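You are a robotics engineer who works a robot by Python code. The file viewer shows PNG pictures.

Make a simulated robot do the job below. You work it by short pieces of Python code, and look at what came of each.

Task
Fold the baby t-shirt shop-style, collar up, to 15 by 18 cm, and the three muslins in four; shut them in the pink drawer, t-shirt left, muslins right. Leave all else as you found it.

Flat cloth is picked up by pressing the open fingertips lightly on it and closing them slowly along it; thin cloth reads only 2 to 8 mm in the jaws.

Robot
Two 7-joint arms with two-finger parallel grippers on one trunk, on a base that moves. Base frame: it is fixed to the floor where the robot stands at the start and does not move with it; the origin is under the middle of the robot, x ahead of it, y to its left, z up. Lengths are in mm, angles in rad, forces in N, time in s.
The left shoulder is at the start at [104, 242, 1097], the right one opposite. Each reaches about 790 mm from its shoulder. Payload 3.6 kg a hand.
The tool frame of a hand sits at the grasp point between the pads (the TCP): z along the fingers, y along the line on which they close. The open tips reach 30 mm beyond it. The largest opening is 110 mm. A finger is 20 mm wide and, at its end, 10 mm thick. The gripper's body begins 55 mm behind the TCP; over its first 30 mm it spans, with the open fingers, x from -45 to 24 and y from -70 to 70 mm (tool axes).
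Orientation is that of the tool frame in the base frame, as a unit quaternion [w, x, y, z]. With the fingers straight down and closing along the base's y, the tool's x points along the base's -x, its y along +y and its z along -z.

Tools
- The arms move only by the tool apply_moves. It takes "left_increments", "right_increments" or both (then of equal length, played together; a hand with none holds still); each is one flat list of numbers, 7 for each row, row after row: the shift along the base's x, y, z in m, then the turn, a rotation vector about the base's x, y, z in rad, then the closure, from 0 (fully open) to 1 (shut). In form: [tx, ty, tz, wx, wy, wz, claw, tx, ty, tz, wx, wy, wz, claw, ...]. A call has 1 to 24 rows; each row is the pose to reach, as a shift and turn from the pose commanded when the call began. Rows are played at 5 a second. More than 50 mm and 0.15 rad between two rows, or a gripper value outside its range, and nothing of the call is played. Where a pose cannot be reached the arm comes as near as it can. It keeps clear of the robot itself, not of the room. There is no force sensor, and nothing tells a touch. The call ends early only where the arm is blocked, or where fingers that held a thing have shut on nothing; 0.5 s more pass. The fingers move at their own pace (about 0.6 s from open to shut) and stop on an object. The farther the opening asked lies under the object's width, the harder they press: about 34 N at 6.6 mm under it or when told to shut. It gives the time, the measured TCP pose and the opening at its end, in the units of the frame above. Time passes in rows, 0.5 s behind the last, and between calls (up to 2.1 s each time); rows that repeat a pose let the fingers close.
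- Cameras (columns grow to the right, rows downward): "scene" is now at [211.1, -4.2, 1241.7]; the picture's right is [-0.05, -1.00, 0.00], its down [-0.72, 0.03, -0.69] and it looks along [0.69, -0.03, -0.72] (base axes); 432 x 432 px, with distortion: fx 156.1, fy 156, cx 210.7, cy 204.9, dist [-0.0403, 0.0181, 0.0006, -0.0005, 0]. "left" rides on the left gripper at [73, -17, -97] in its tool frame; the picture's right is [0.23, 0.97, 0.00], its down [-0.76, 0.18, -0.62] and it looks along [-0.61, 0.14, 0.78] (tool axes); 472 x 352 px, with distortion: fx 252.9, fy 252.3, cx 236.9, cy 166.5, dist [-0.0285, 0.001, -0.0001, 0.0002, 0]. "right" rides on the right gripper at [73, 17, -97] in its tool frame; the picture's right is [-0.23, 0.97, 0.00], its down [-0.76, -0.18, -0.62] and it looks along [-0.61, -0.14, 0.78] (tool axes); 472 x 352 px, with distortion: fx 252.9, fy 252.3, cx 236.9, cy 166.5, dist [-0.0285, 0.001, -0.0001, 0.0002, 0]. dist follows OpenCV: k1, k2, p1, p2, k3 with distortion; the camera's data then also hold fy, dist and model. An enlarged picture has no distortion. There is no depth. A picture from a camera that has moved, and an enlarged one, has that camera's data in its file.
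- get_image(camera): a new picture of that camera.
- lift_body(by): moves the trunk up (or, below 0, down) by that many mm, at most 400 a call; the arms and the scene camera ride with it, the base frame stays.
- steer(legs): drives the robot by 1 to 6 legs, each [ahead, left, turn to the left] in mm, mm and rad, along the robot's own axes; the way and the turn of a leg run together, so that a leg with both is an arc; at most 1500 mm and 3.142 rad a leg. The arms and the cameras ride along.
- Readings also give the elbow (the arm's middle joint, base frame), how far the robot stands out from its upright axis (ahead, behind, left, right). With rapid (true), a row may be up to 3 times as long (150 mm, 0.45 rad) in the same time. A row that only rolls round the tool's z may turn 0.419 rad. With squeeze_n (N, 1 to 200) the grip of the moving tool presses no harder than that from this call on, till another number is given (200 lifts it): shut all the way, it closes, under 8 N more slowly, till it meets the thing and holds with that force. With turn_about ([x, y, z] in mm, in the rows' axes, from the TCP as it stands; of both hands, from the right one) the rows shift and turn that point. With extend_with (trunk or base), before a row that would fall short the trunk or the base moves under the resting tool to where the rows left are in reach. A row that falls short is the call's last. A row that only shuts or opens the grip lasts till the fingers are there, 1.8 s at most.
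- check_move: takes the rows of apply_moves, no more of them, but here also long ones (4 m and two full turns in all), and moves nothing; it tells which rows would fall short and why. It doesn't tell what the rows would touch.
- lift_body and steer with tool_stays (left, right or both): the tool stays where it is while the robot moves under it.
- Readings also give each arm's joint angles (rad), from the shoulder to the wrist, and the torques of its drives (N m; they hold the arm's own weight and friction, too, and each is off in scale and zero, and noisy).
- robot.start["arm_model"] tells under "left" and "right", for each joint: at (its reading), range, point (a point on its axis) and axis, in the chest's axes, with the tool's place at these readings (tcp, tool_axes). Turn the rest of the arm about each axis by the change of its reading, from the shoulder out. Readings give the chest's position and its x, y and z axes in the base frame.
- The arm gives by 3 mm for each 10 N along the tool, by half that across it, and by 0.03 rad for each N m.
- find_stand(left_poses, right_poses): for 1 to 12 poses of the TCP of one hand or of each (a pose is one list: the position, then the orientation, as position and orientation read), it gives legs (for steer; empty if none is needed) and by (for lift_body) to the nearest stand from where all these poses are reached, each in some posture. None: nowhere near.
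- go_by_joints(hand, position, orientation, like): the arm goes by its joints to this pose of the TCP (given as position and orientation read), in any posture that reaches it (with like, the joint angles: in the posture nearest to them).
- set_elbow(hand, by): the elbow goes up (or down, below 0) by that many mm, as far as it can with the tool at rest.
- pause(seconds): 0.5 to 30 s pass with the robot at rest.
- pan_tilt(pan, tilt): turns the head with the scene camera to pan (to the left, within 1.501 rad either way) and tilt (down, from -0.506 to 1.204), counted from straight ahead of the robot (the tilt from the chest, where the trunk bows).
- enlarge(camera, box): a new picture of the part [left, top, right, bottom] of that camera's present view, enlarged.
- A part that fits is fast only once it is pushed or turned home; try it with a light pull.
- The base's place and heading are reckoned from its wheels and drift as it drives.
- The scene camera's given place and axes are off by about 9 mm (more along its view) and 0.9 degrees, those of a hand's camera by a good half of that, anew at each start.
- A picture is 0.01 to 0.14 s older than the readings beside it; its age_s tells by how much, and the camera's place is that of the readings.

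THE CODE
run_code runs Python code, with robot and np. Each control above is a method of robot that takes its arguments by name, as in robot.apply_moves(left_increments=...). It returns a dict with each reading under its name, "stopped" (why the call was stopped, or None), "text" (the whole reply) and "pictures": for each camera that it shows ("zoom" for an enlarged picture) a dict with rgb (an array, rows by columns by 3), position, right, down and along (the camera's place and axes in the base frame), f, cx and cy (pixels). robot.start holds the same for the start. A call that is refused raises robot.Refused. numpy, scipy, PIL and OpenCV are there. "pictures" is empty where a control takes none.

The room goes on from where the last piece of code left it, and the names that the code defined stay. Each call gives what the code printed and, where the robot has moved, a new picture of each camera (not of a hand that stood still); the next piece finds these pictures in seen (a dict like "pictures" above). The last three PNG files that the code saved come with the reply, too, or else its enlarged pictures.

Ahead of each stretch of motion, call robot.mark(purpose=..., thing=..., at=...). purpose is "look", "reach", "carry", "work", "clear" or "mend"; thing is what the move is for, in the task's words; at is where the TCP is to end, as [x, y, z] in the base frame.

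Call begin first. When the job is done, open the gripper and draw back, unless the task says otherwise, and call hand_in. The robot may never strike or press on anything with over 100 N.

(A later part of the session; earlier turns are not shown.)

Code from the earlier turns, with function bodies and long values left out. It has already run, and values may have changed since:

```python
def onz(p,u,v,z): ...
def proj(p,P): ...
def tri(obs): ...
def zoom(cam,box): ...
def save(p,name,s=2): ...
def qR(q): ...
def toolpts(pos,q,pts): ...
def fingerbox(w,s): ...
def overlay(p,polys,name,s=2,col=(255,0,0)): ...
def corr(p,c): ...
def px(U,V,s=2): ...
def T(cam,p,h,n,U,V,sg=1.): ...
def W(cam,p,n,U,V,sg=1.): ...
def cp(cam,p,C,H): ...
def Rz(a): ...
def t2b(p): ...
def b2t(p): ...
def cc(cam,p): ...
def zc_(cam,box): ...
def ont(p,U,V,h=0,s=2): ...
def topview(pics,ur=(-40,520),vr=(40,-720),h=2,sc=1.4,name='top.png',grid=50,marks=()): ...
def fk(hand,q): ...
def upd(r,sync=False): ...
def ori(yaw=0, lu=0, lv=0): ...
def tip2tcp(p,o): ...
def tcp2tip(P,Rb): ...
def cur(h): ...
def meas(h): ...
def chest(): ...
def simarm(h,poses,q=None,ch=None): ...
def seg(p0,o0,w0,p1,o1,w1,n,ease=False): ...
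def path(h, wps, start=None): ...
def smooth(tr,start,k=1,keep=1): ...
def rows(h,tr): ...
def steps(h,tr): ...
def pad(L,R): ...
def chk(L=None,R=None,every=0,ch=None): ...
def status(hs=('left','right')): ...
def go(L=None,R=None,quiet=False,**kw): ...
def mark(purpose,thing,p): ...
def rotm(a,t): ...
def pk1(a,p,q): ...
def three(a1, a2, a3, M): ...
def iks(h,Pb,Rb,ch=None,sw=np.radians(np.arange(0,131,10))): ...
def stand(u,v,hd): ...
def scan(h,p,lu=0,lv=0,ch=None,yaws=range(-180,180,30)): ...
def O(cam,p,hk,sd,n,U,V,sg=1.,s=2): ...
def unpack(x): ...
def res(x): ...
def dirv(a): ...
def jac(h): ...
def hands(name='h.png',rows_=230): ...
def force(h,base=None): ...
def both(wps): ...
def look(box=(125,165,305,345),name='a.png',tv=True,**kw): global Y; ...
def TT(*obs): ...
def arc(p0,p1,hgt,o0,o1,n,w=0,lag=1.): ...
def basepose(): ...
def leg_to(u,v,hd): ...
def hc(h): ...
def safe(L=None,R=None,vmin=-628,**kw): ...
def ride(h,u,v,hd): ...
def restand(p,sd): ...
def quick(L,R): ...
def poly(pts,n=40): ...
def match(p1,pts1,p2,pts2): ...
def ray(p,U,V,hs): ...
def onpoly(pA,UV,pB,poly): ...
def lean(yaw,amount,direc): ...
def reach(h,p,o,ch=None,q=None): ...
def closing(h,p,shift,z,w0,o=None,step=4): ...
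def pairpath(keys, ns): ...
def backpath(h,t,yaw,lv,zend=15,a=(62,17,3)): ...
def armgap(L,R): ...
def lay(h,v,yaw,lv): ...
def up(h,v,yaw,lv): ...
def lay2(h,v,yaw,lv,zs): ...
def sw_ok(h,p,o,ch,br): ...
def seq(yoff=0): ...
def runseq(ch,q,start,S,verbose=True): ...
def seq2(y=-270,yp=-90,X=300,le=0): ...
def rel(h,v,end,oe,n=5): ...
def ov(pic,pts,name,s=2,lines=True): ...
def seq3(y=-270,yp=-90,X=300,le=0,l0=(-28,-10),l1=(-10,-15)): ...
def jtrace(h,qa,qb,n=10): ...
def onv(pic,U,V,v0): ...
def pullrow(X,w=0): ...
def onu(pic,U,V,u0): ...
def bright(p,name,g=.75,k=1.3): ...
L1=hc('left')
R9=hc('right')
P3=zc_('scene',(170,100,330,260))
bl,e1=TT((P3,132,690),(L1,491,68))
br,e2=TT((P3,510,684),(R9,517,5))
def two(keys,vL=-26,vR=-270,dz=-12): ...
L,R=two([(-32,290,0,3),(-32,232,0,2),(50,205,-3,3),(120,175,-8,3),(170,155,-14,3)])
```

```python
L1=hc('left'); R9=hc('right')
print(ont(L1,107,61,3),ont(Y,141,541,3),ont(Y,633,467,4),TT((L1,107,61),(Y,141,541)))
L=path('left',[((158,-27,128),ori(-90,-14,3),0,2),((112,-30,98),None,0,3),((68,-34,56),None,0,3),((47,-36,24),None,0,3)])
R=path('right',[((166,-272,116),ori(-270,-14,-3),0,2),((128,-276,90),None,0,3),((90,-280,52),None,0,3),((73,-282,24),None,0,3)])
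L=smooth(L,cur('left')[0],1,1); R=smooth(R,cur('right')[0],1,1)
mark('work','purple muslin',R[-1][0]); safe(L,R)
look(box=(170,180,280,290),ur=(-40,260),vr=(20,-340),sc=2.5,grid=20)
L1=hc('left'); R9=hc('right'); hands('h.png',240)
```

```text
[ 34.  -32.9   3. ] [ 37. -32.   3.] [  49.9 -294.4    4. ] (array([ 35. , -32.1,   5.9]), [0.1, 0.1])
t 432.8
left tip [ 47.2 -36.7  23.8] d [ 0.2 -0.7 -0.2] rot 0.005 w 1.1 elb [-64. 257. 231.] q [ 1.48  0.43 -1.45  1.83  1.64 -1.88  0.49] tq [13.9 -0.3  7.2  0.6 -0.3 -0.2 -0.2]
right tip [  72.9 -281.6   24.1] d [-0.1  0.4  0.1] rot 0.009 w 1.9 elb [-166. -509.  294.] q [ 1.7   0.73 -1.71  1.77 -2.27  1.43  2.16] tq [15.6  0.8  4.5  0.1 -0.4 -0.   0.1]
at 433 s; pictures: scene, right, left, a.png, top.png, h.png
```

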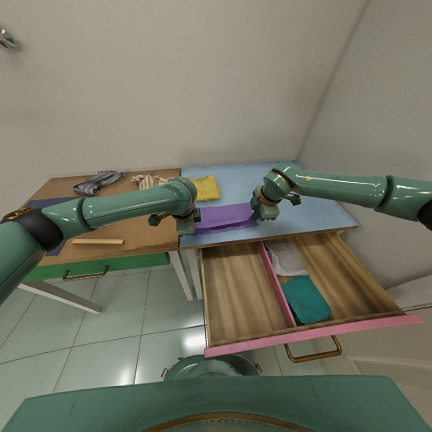

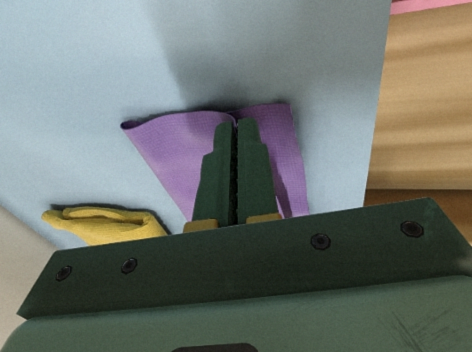

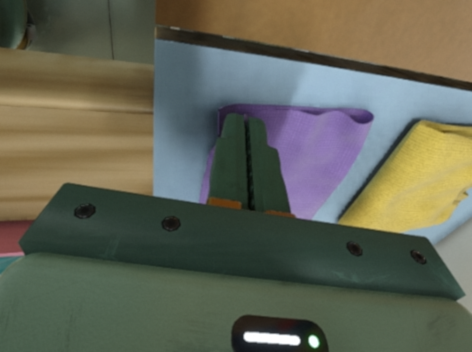

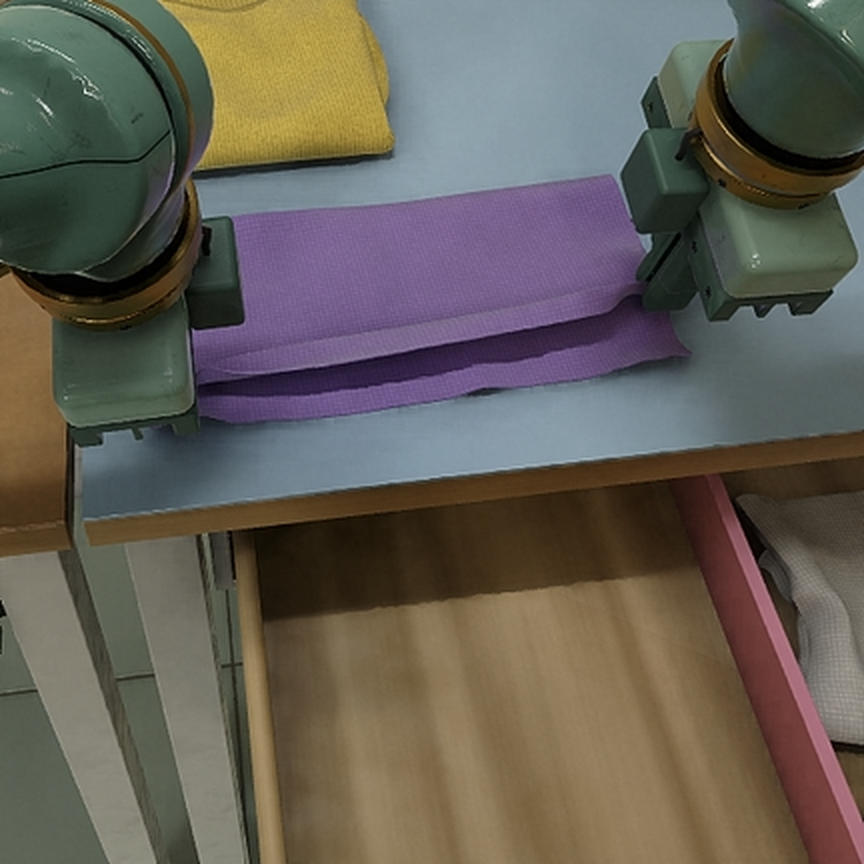

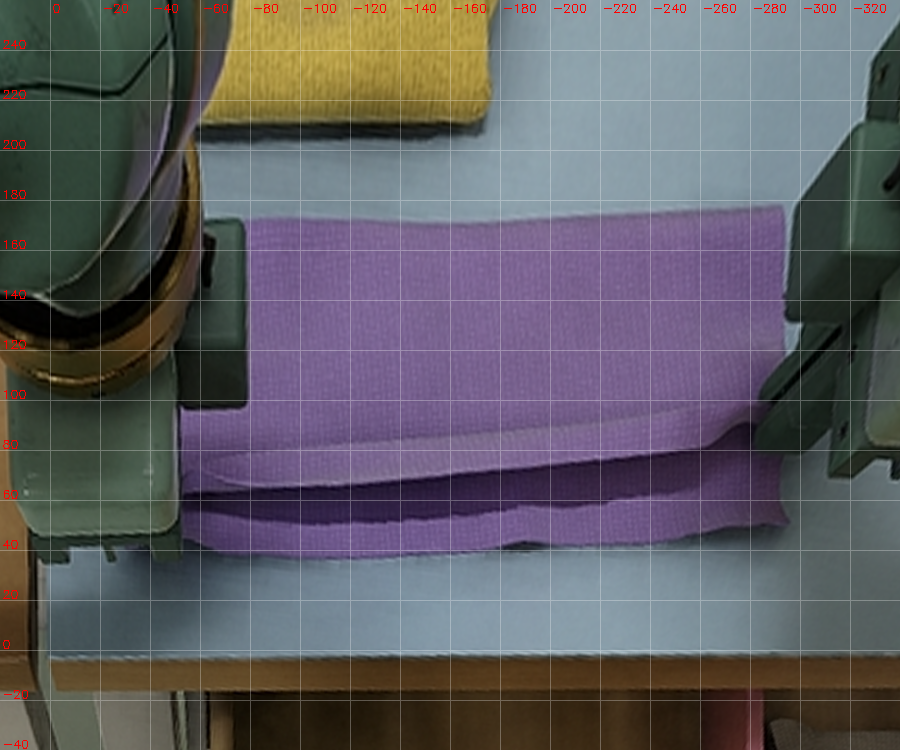

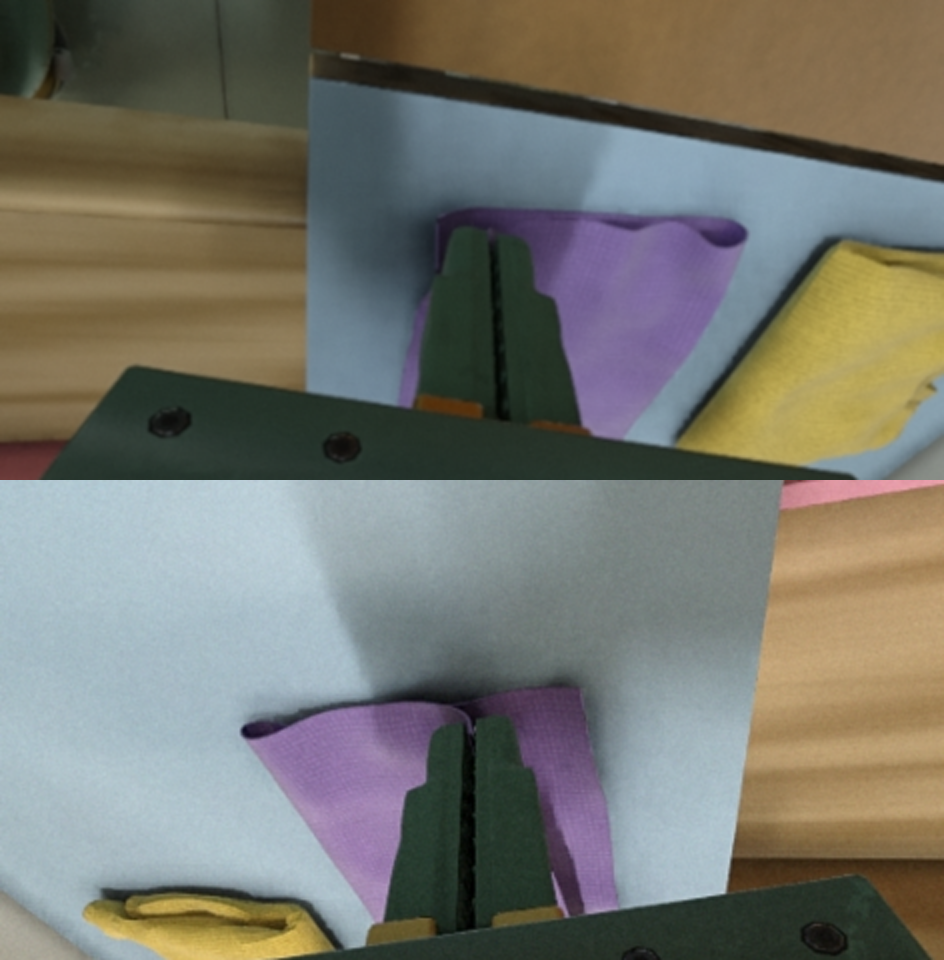

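```python
L=path('left',[((42,-36,17),None,0,2),(None,None,20,1),((40,-34,48),ori(-84,-10,3),24,2),((30,-22,85),ori(-68,-3,3),28,2)])
R=path('right',[((64,-283,17),None,0,2),(None,None,20,1),((60,-285,48),ori(-264,-10,-3),24,2),((80,-305,85),ori(-250,-3,-3),28,2)])
print(steps('left',L),steps('right',R))
mark('clear','purple muslin',R[-1][0]); safe(L,R)
look(box=(170,180,280,290),ur=(-40,260),vr=(20,-340),sc=2.5,grid=20)
L1=hc('left'); R9=hc('right'); hands('h.png',240)
```

```text
(np.float64(19.92450166464359), 0.15377941914440782) (np.float64(24.366262654837243), 0.13508520179779532)
Traceback (most recent call last):
  File "code239", line 4, in <module>
    mark('clear','purple muslin',R[-1][0]); safe(L,R)
                                            ~~~~^^^^^
  File "code44", line 9, in safe
    a,b=steps(h,tr); assert (a<50 and b<.15) or kw.get('rapid'),(h,a,b)
                            ^^^^^^^^^^^^^^^^^^^^^^^^^^^^^^^^^^^
AssertionError: ('left', np.float64(19.92450166464359), 0.15377941914440782)
at 433 s; pictures: scene
```

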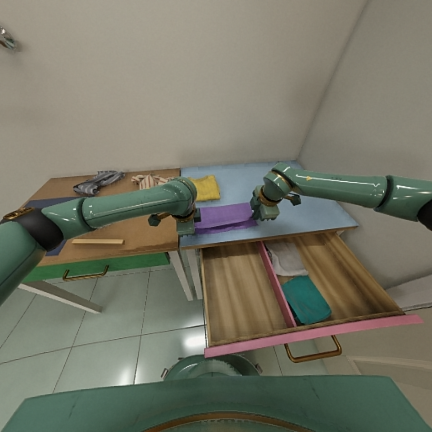

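```python
L=path('left',[((42,-36,17),None,0,2),(None,None,20,1),((40,-34,48),ori(-84,-10,3),24,2),((30,-18,85),ori(-71,-3,3),28,2)])
R=path('right',[((64,-283,17),None,0,2),(None,None,20,1),((60,-285,48),ori(-264,-10,-3),24,2),((80,-305,85),ori(-250,-3,-3),28,2)])
mark('clear','purple muslin',R[-1][0]); safe(L,R)
look(box=(170,180,280,290),ur=(-40,260),vr=(20,-340),sc=2.5,grid=20)
L1=hc('left'); R9=hc('right'); hands('h.png',240)
```

```text
t 435.2
left tip [ 29.5 -18.4  85.7] d [-0.5 -0.4  0.7] rot 0.003 w 29.2 elb [-56. 273. 284.] q [ 1.66  0.48 -1.44  1.82  2.04 -1.95  0.81] tq [14.9 -0.7  7.2 -0.2 -0.1 -0.  -0.2]
right tip [  80.2 -304.6   85. ] d [0.2 0.4 0. ] rot 0.006 w 28.9 elb [-155. -498.  339.] q [ 1.88  0.68 -1.74  1.57 -2.    1.64  1.51] tq [16.2  0.6  4.4 -0.3 -0.2 -0.1  0.2]
at 435 s; pictures: scene, right, left, a.png, top.png, h.png
```

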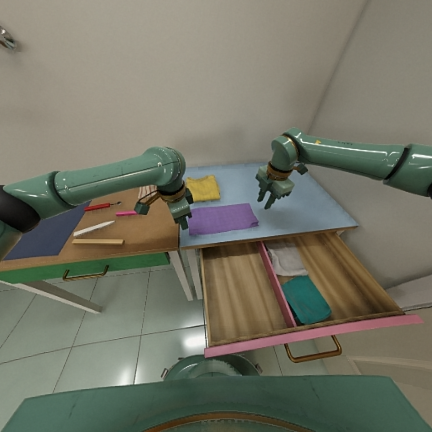

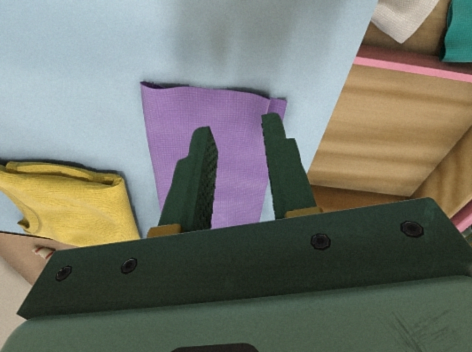

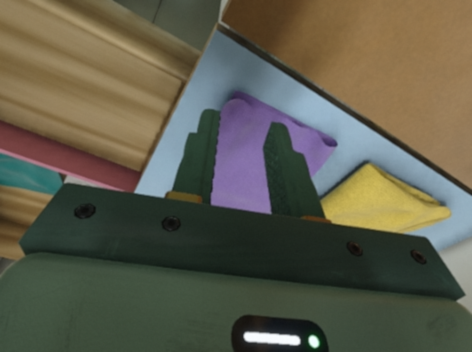

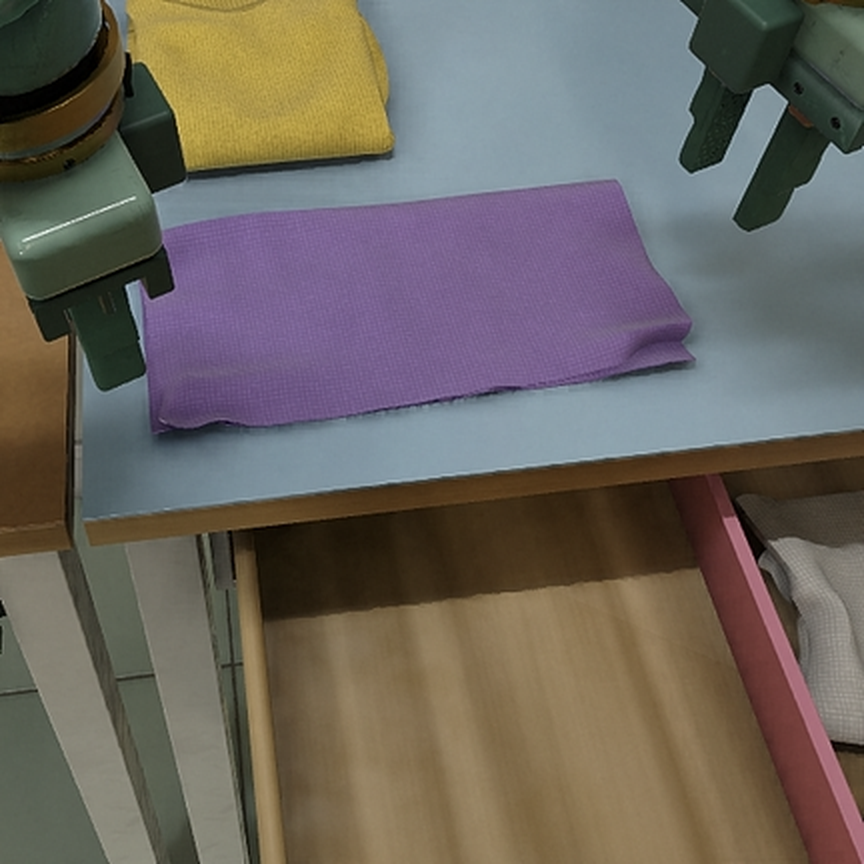

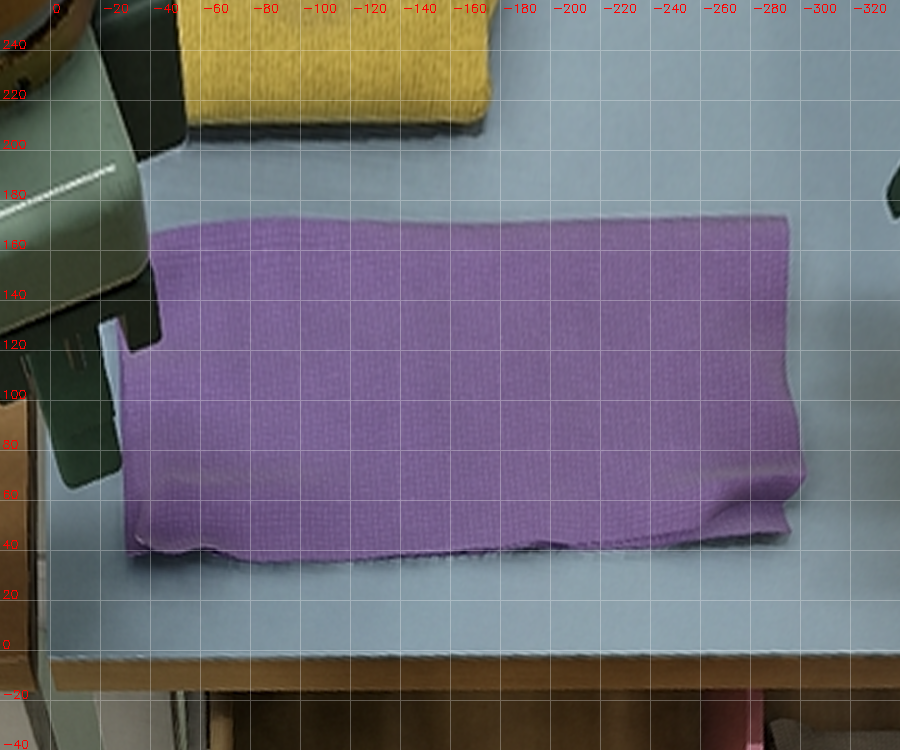

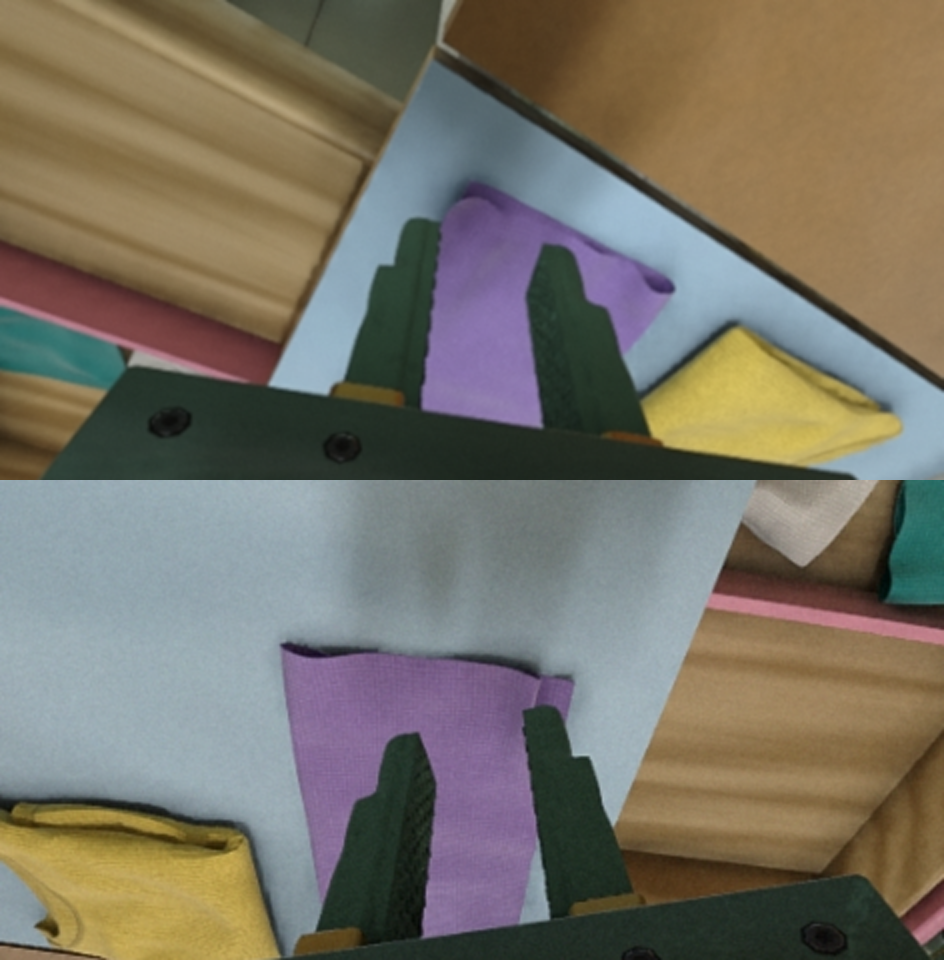

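```python
L=path('left',[((50,105,95),ori(-90,-5,3),30,9)])
R=path('right',[((100,-290,70),ori(-196,0,-1),38,7),((101,-281,38),ori(-180,0,-2),40,2)])
print(steps('left',L),steps('right',R))
mark('reach','purple muslin',(101,-281,1)); safe(L,R)
R9=hc('right'); save(R9,'c.png')
```

```text
(np.float64(13.888558310705863), 0.03714828873067565) (np.float64(16.567671849109917), 0.13989701099356985)
t 437.5
left tip [ 49.6 104.7  95. ] d [-0.4 -0.3 -0. ] rot 0.003 w 29.2 elb [-106.  369.  275.] q [ 1.57  0.82 -1.3   1.94  2.06 -2.01  0.27] tq [14.   0.7  6.7 -0.4 -0.2 -0.  -0. ]
right tip [ 100.5 -280.9   38.1] d [-0.5  0.1  0.1] rot 0.004 w 41.1 elb [-125. -457.  327.] q [ 1.86  0.52 -1.86  1.37 -1.9   1.55  0.28] tq [17.6  0.7  4.2 -0.5 -0.2 -0.1  0.2]
at 438 s; pictures: scene, right, left, c.png
```

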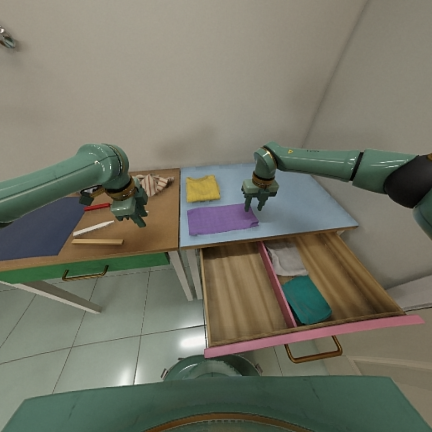

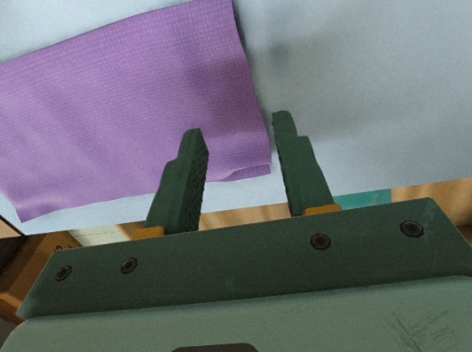

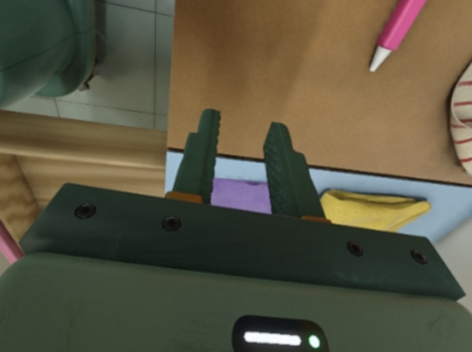

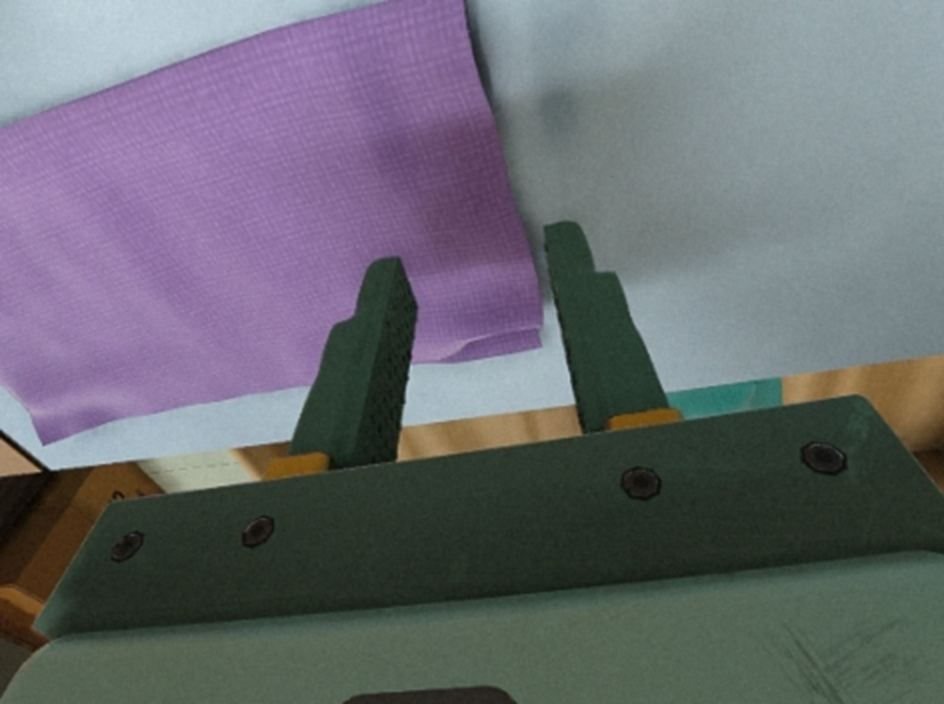

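```python
print([ont(R9,U,V,3) for U,V in [(465,0),(492,110),(515,190),(541,300),(541,347)]])
oS=ori(-180,0,-2); pS=np.array([101.,-280,1])
R=path('right',[((101,-280,14),oS,40,2),(pS,oS,40,1)])+closing('right',pS,(0,13,0),1,40,oS,step=4)
safe(R=R)
R=path('right',[((101,-265,20),oS,0,1),((101,-255,52),ori(-180,0,0),0,2)])
mark('work','purple muslin',(97,-55,18)); safe(R=R)
R9=hc('right'); save(R9,'c.png'); P3=zc_('scene',(205,185,275,255)); bright(P3,'a.png',.8,1.2)
```

```text
[array([ 165.2, -293.6,    3. ]), array([ 135.7, -294.8,    3. ]), array([ 108.9, -297. ,    3. ]), array([  62.3, -298.8,    3. ]), array([  38.2, -295.3,    3. ])]
t 440.3
right tip [ 101.6 -267.8    5.4] d [ 0.6 -0.8  4.4] rot 0.004 w 2.6 elb [-119. -444.  307.] q [ 1.79  0.48 -1.86  1.33 -1.92  1.49  0.32] tq [12.3 -1.   1.9  0.2  0.4 -0.1  0.1]
t 442.0
right tip [ 100.9 -254.4   51.6] d [-0.1  0.6 -0.4] rot 0.004 w 2.6 elb [-115. -437.  337.] q [ 1.89  0.45 -1.86  1.37 -1.92  1.59  0.33] tq [18.  -0.   4.1 -0.9 -0.2 -0.   0.1]
at 442 s; pictures: scene, right, c.png, a.png
```

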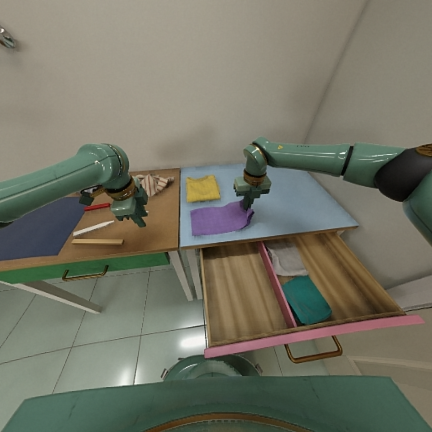

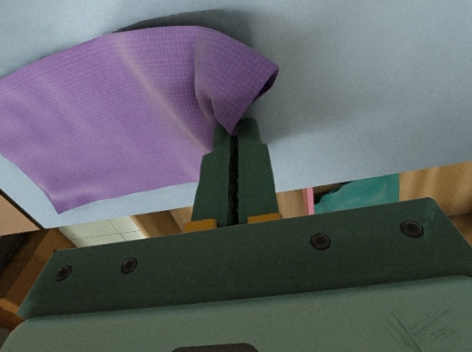

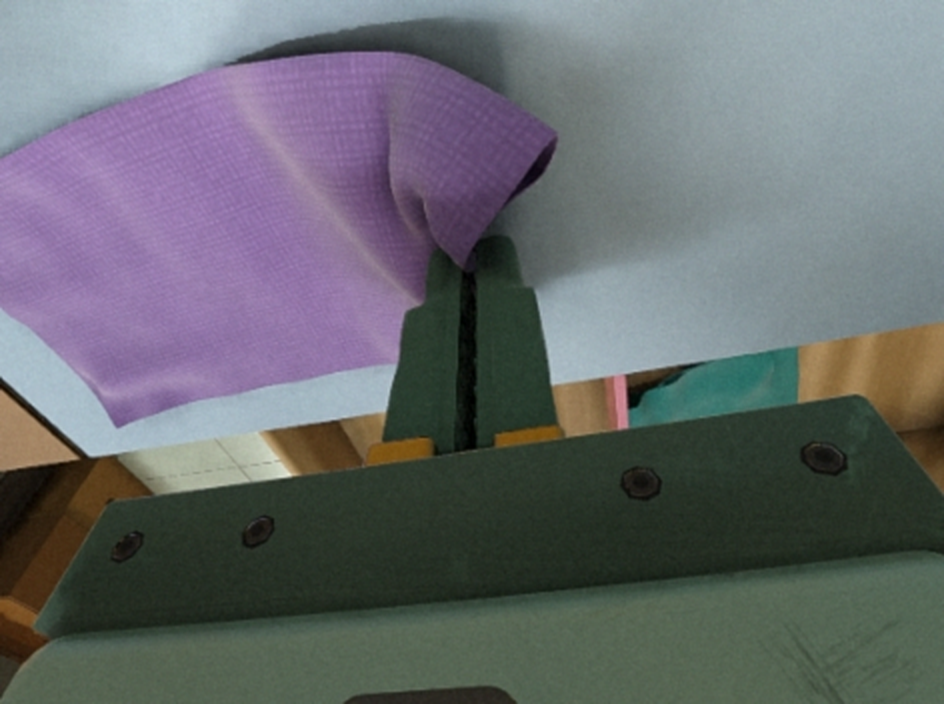

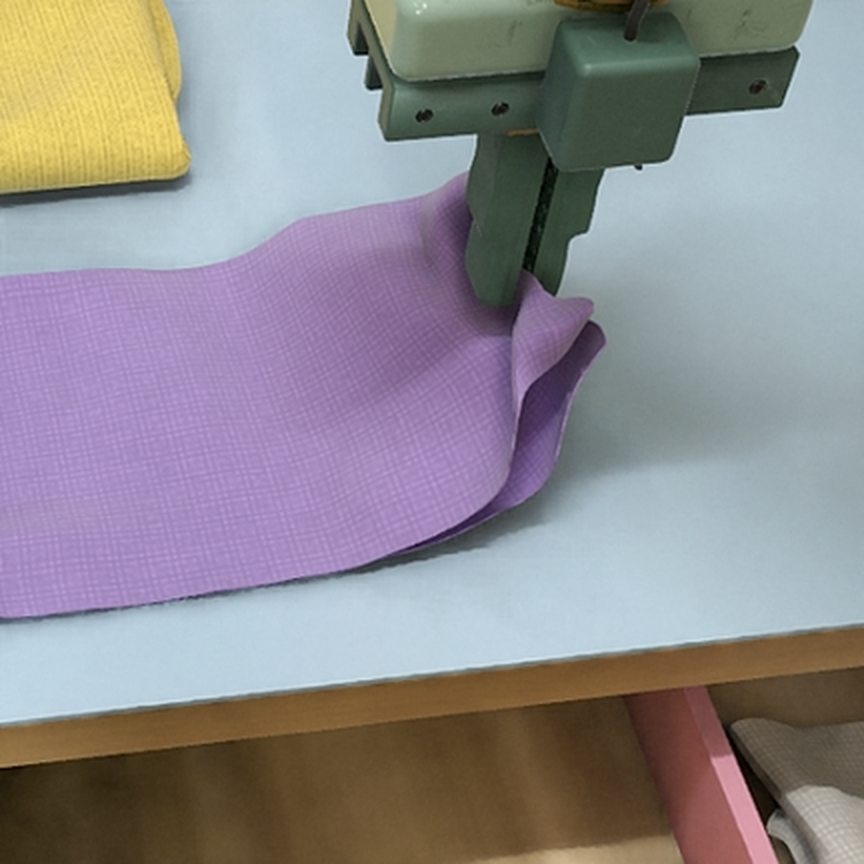

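```python
print(ont(R9,119,428,3),ont(R9,0,305,3))
pts=[((100,-232,74),0),((99,-202,88),2),((98,-170,93),4),((97,-139,86),7),((96,-112,70),10),((95,-92,50),12),((95,-78,30),14)]
R=[(np.array(p,float),ori(-180,0,l),0.) for p,l in pts]
print(quick(None,R)); safe(R=R)
R9=hc('right'); save(R9,'c.png'); look(box=(175,185,245,255),ur=(0,220),vr=(20,-220),sc=3.4,grid=20)
```

```text
[ 18.9 -40.    3. ] [102.7 -41.7   3. ]
('every row is in reach', (np.float64(-424.0), array([ 1.84, -0.22, -1.98,  0.87, -1.97,  1.78,  0.42])))
t 444.0
right tip [ 93.4 -77.8  29.6] d [-1.6  0.2 -0.4] rot 0.001 w 2.6 elb [ -91. -234.  322.] q [ 1.85 -0.22 -2.    0.88 -1.94  1.76  0.44] tq [18.2  1.   2.5 -2.2 -0.2  0.   0.1]
at 444 s; pictures: scene, right, c.png, a.png, top.png
```

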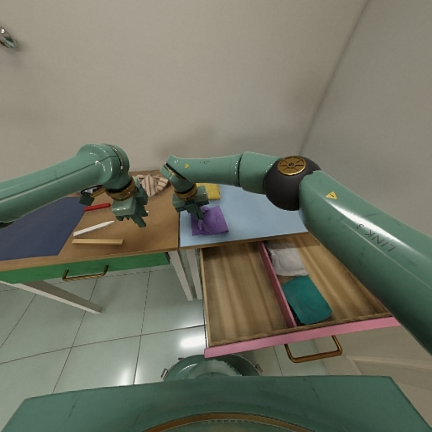

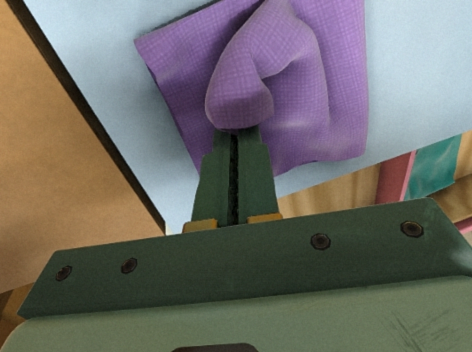

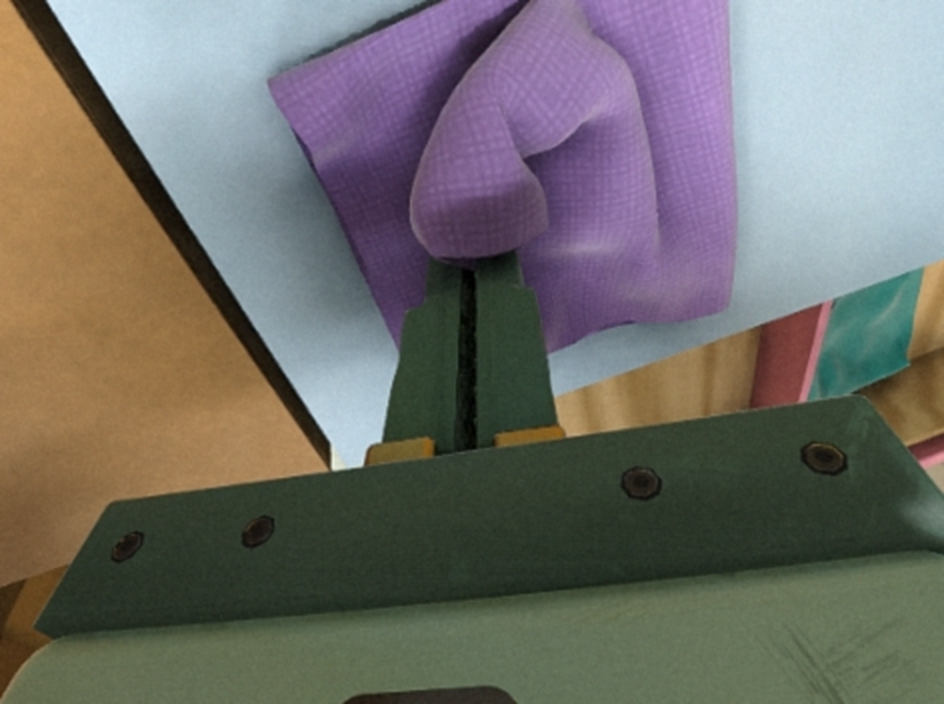

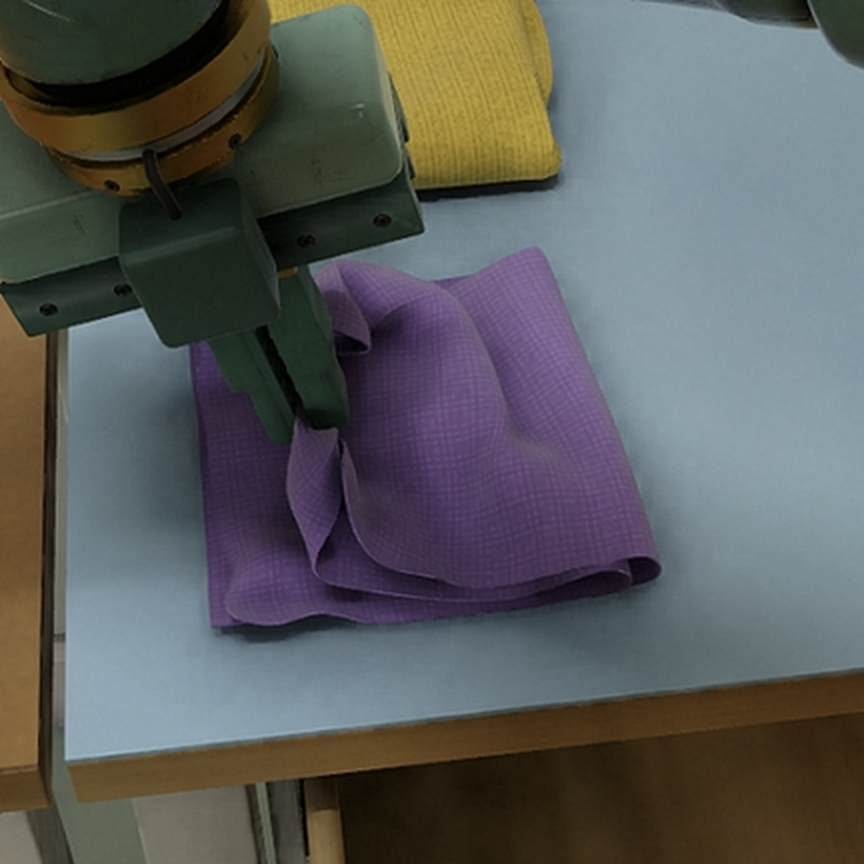

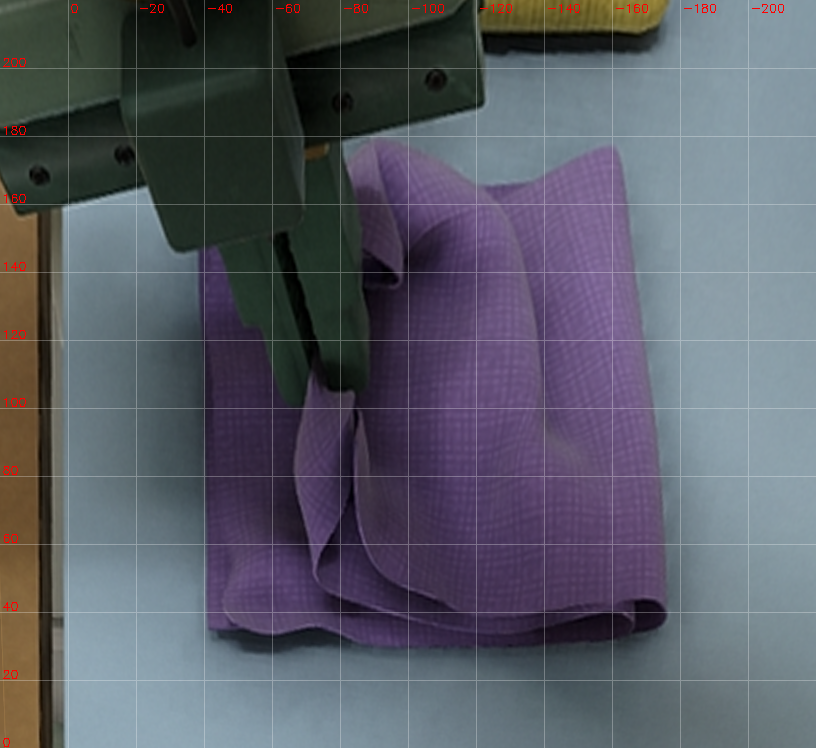

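```python
o=ori(-180,-8,25)
R=path('right',[((94,-69,19),o,0,3),(None,None,26,1),((94,-60,26),o,30,1),((94,-48,42),ori(-180,-8,20),30,1),((100,-50,75),ori(-190,-6,10),30,2)])
print(quick(None,R),steps('right',R)); safe(R=R)
R9=hc('right'); save(R9,'c.png'); look(box=(175,185,245,255),ur=(0,220),vr=(20,-220),sc=3.4,grid=20)
```

```text
('right hand would fall short: row 3, 4, 5 (row 3: the arm would meet the other arm; short by 5.0 mm and 0.052 r', (np.float64(-244.0), array([ 1.88, -0.18, -1.82,  0.99, -2.1 ,  1.8 ,  0.69]))) (np.float64(19.51702525365134), 0.12665157965035753)
Traceback (most recent call last):
  File "code244", line 3, in <module>
    print(quick(None,R),steps('right',R)); safe(R=R)
                                           ~~~~^^^^^
  File "code44", line 6, in safe
    assert 'every row is in reach' in t,t
           ^^^^^^^^^^^^^^^^^^^^^^^^^^^^
AssertionError: right hand would fall short: row 3, 4, 5 (row 3: the arm would meet the other arm; short by 5.0 mm and 0.052 rad; another posture of the arm reaches the last pose; with extend_with the robot looks for a place from which the rows are in reach)
at 444 s; pictures: scene
```

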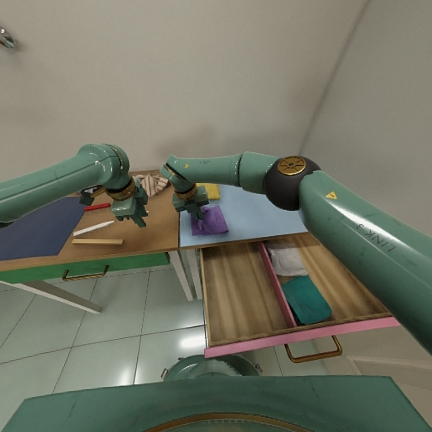

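```python
L=path('left',[((45,170,100),None,None,2)])
print(quick(L,R)); safe(L,R)
R9=hc('right'); save(R9,'c.png'); look(box=(175,185,245,255),ur=(0,220),vr=(20,-220),sc=3.4,grid=20)
```

```text
('every row is in reach', (np.float64(-244.0), array([ 1.88, -0.18, -1.82,  0.99, -2.1 ,  1.8 ,  0.69])))
t 446.3
left tip [ 44.9 169.8 100.6] d [-0.1 -0.2  0.6] rot 0.003 w 29.2 elb [-144.  412.  281.] q [ 1.54  1.   -1.25  1.98  2.09 -2.    0.12] tq [12.8  1.1  6.9  0.1 -0.1 -0.1 -0. ]
right tip [ 98.9 -49.5  74.5] d [-1.1  0.5 -0.5] rot 0.005 w 30.3 elb [ -89. -245.  338.] q [ 1.88 -0.18 -1.83  1.   -2.1   1.8   0.7 ] tq [16.9  0.5  3.  -2.  -0.3 -0.   0.1]
at 446 s; pictures: scene, right, left, c.png, a.png, top.png
```

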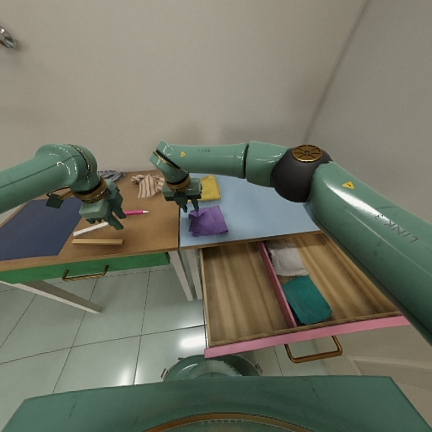

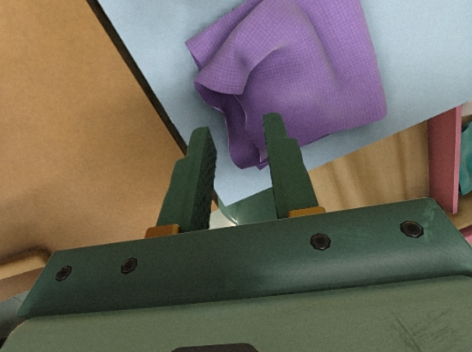

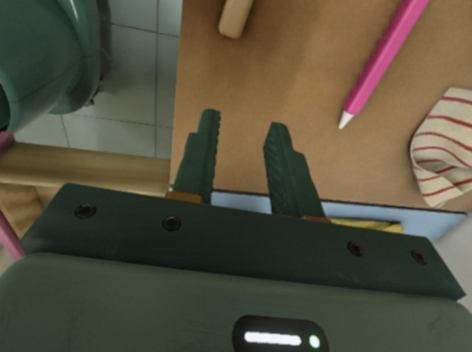

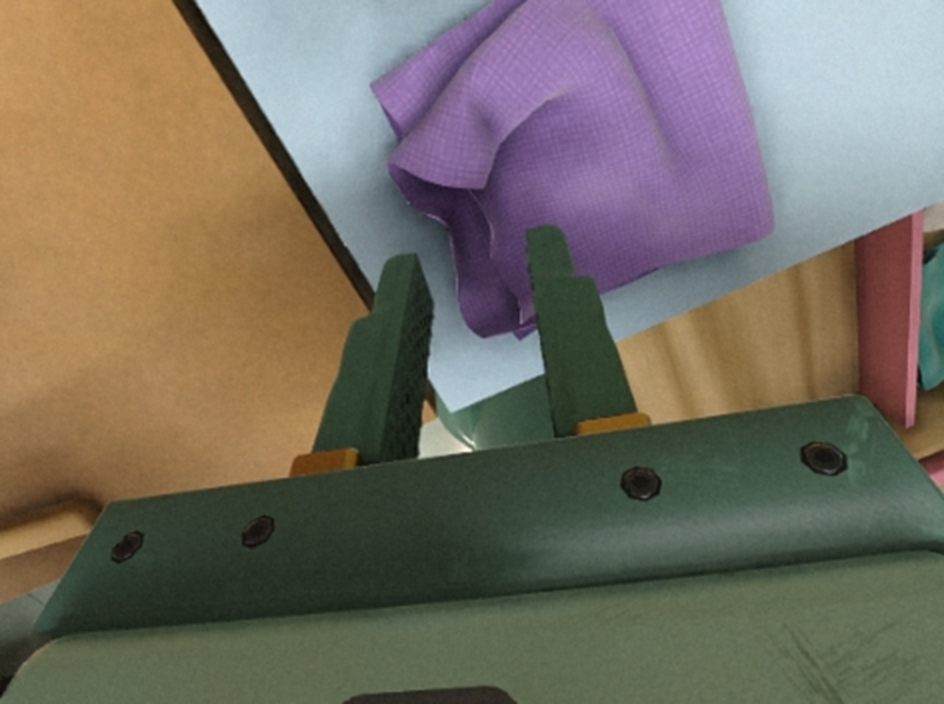

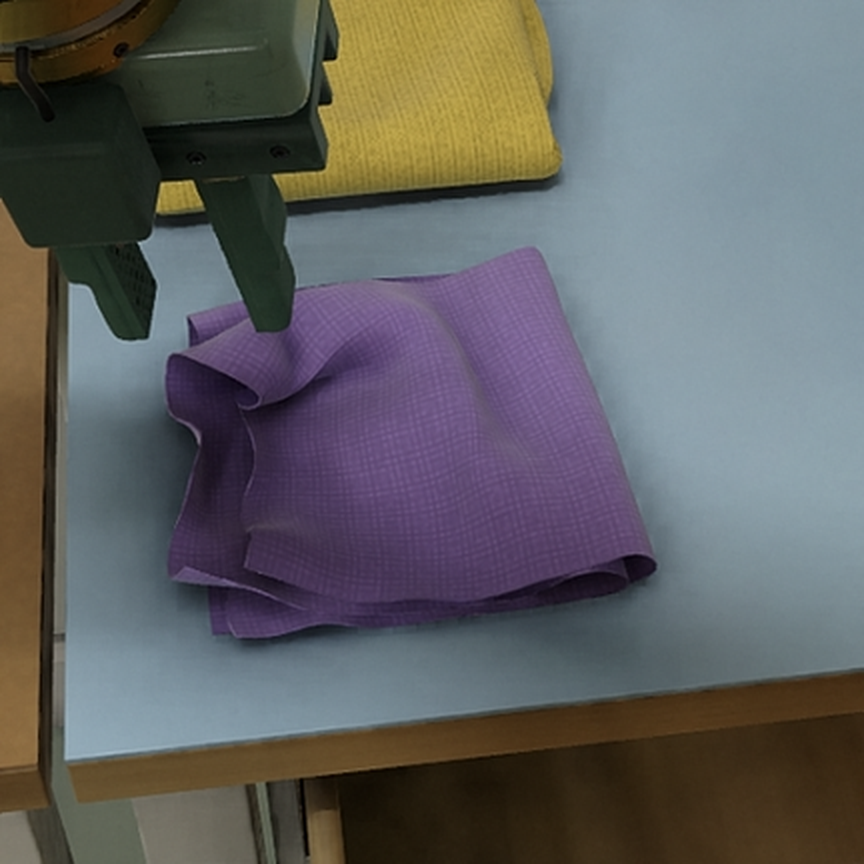

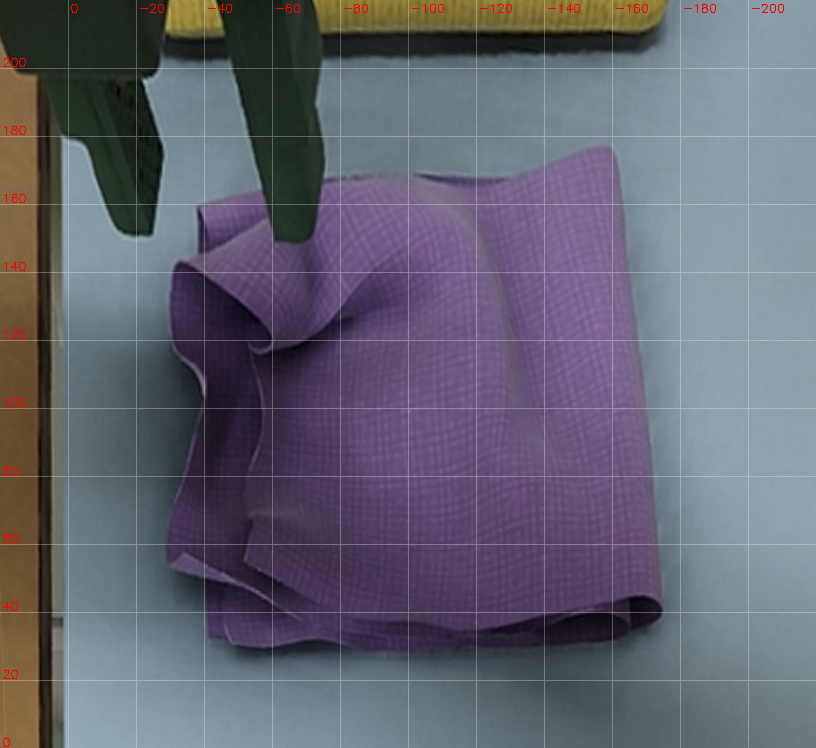

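```python
print('curl end',TT((Y,255,404),(R9,484,188)),'curl left',TT((Y,172,356),(R9,389,160)))
print('near top corners',TT((Y,170,579),(R9,484,337)),TT((Y,245,567),(R9,522,322)))
print('lower far-left',TT((Y,189,317),(R9,371,86)),'near right',TT((Y,657,567),(R9,773,228)))
```

```text
curl end (array([105.4, -62.1,  17. ]), [3.1, 3.1]) curl left (array([129.9, -35.4,  15.2]), [1.7, 1.7])
near top corners (array([ 43.6, -34.8,  15.3]), [4.0, 4.0]) (array([ 44. , -55. ,  17.3]), [2.3, 2.3])
lower far-left (array([154.4, -40.8,   6.4]), [1.8, 1.8]) near right (array([  33.1, -174.1,   12.3]), [1.5, 1.5])
at 446 s; pictures: none, as the robot has not moved
```

```python
o=ori(-210,-10,-3)
R=path('right',[((86,-68,42),ori(-205,-10,0),0,3),((85,-71,16),o,0,2),((125,-52,15),o,0,3),((158,-38,15),o,0,3),((166,-38,34),ori(-214,-10,-3),4,1),((158,-85,70),ori(-245,-6,-3),30,4)])
print(quick(None,R),steps('right',R)); mark('work','purple muslin',(158,-38,15)); safe(R=R)
R9=hc('right'); save(R9,'c.png'); look(box=(175,185,245,255),ur=(0,220),vr=(20,-220),sc=3.4,grid=20)
```

```text
('every row is in reach', (np.float64(-334.0), array([ 1.76, -0.05, -1.61,  0.85, -2.14,  1.68,  1.44]))) (np.float64(20.615528128088293), 0.13680849319562274)
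t 450.0
right tip [157.8 -84.7  69.9] d [-0.2  0.3 -0.1] rot 0.007 w 29.6 elb [ -84. -285.  307.] q [ 1.76 -0.05 -1.61  0.86 -2.13  1.68  1.45] tq [19.2  0.   2.7  0.2 -0.  -0.   0.1]
at 450 s; pictures: scene, right, c.png, a.png, top.png
```

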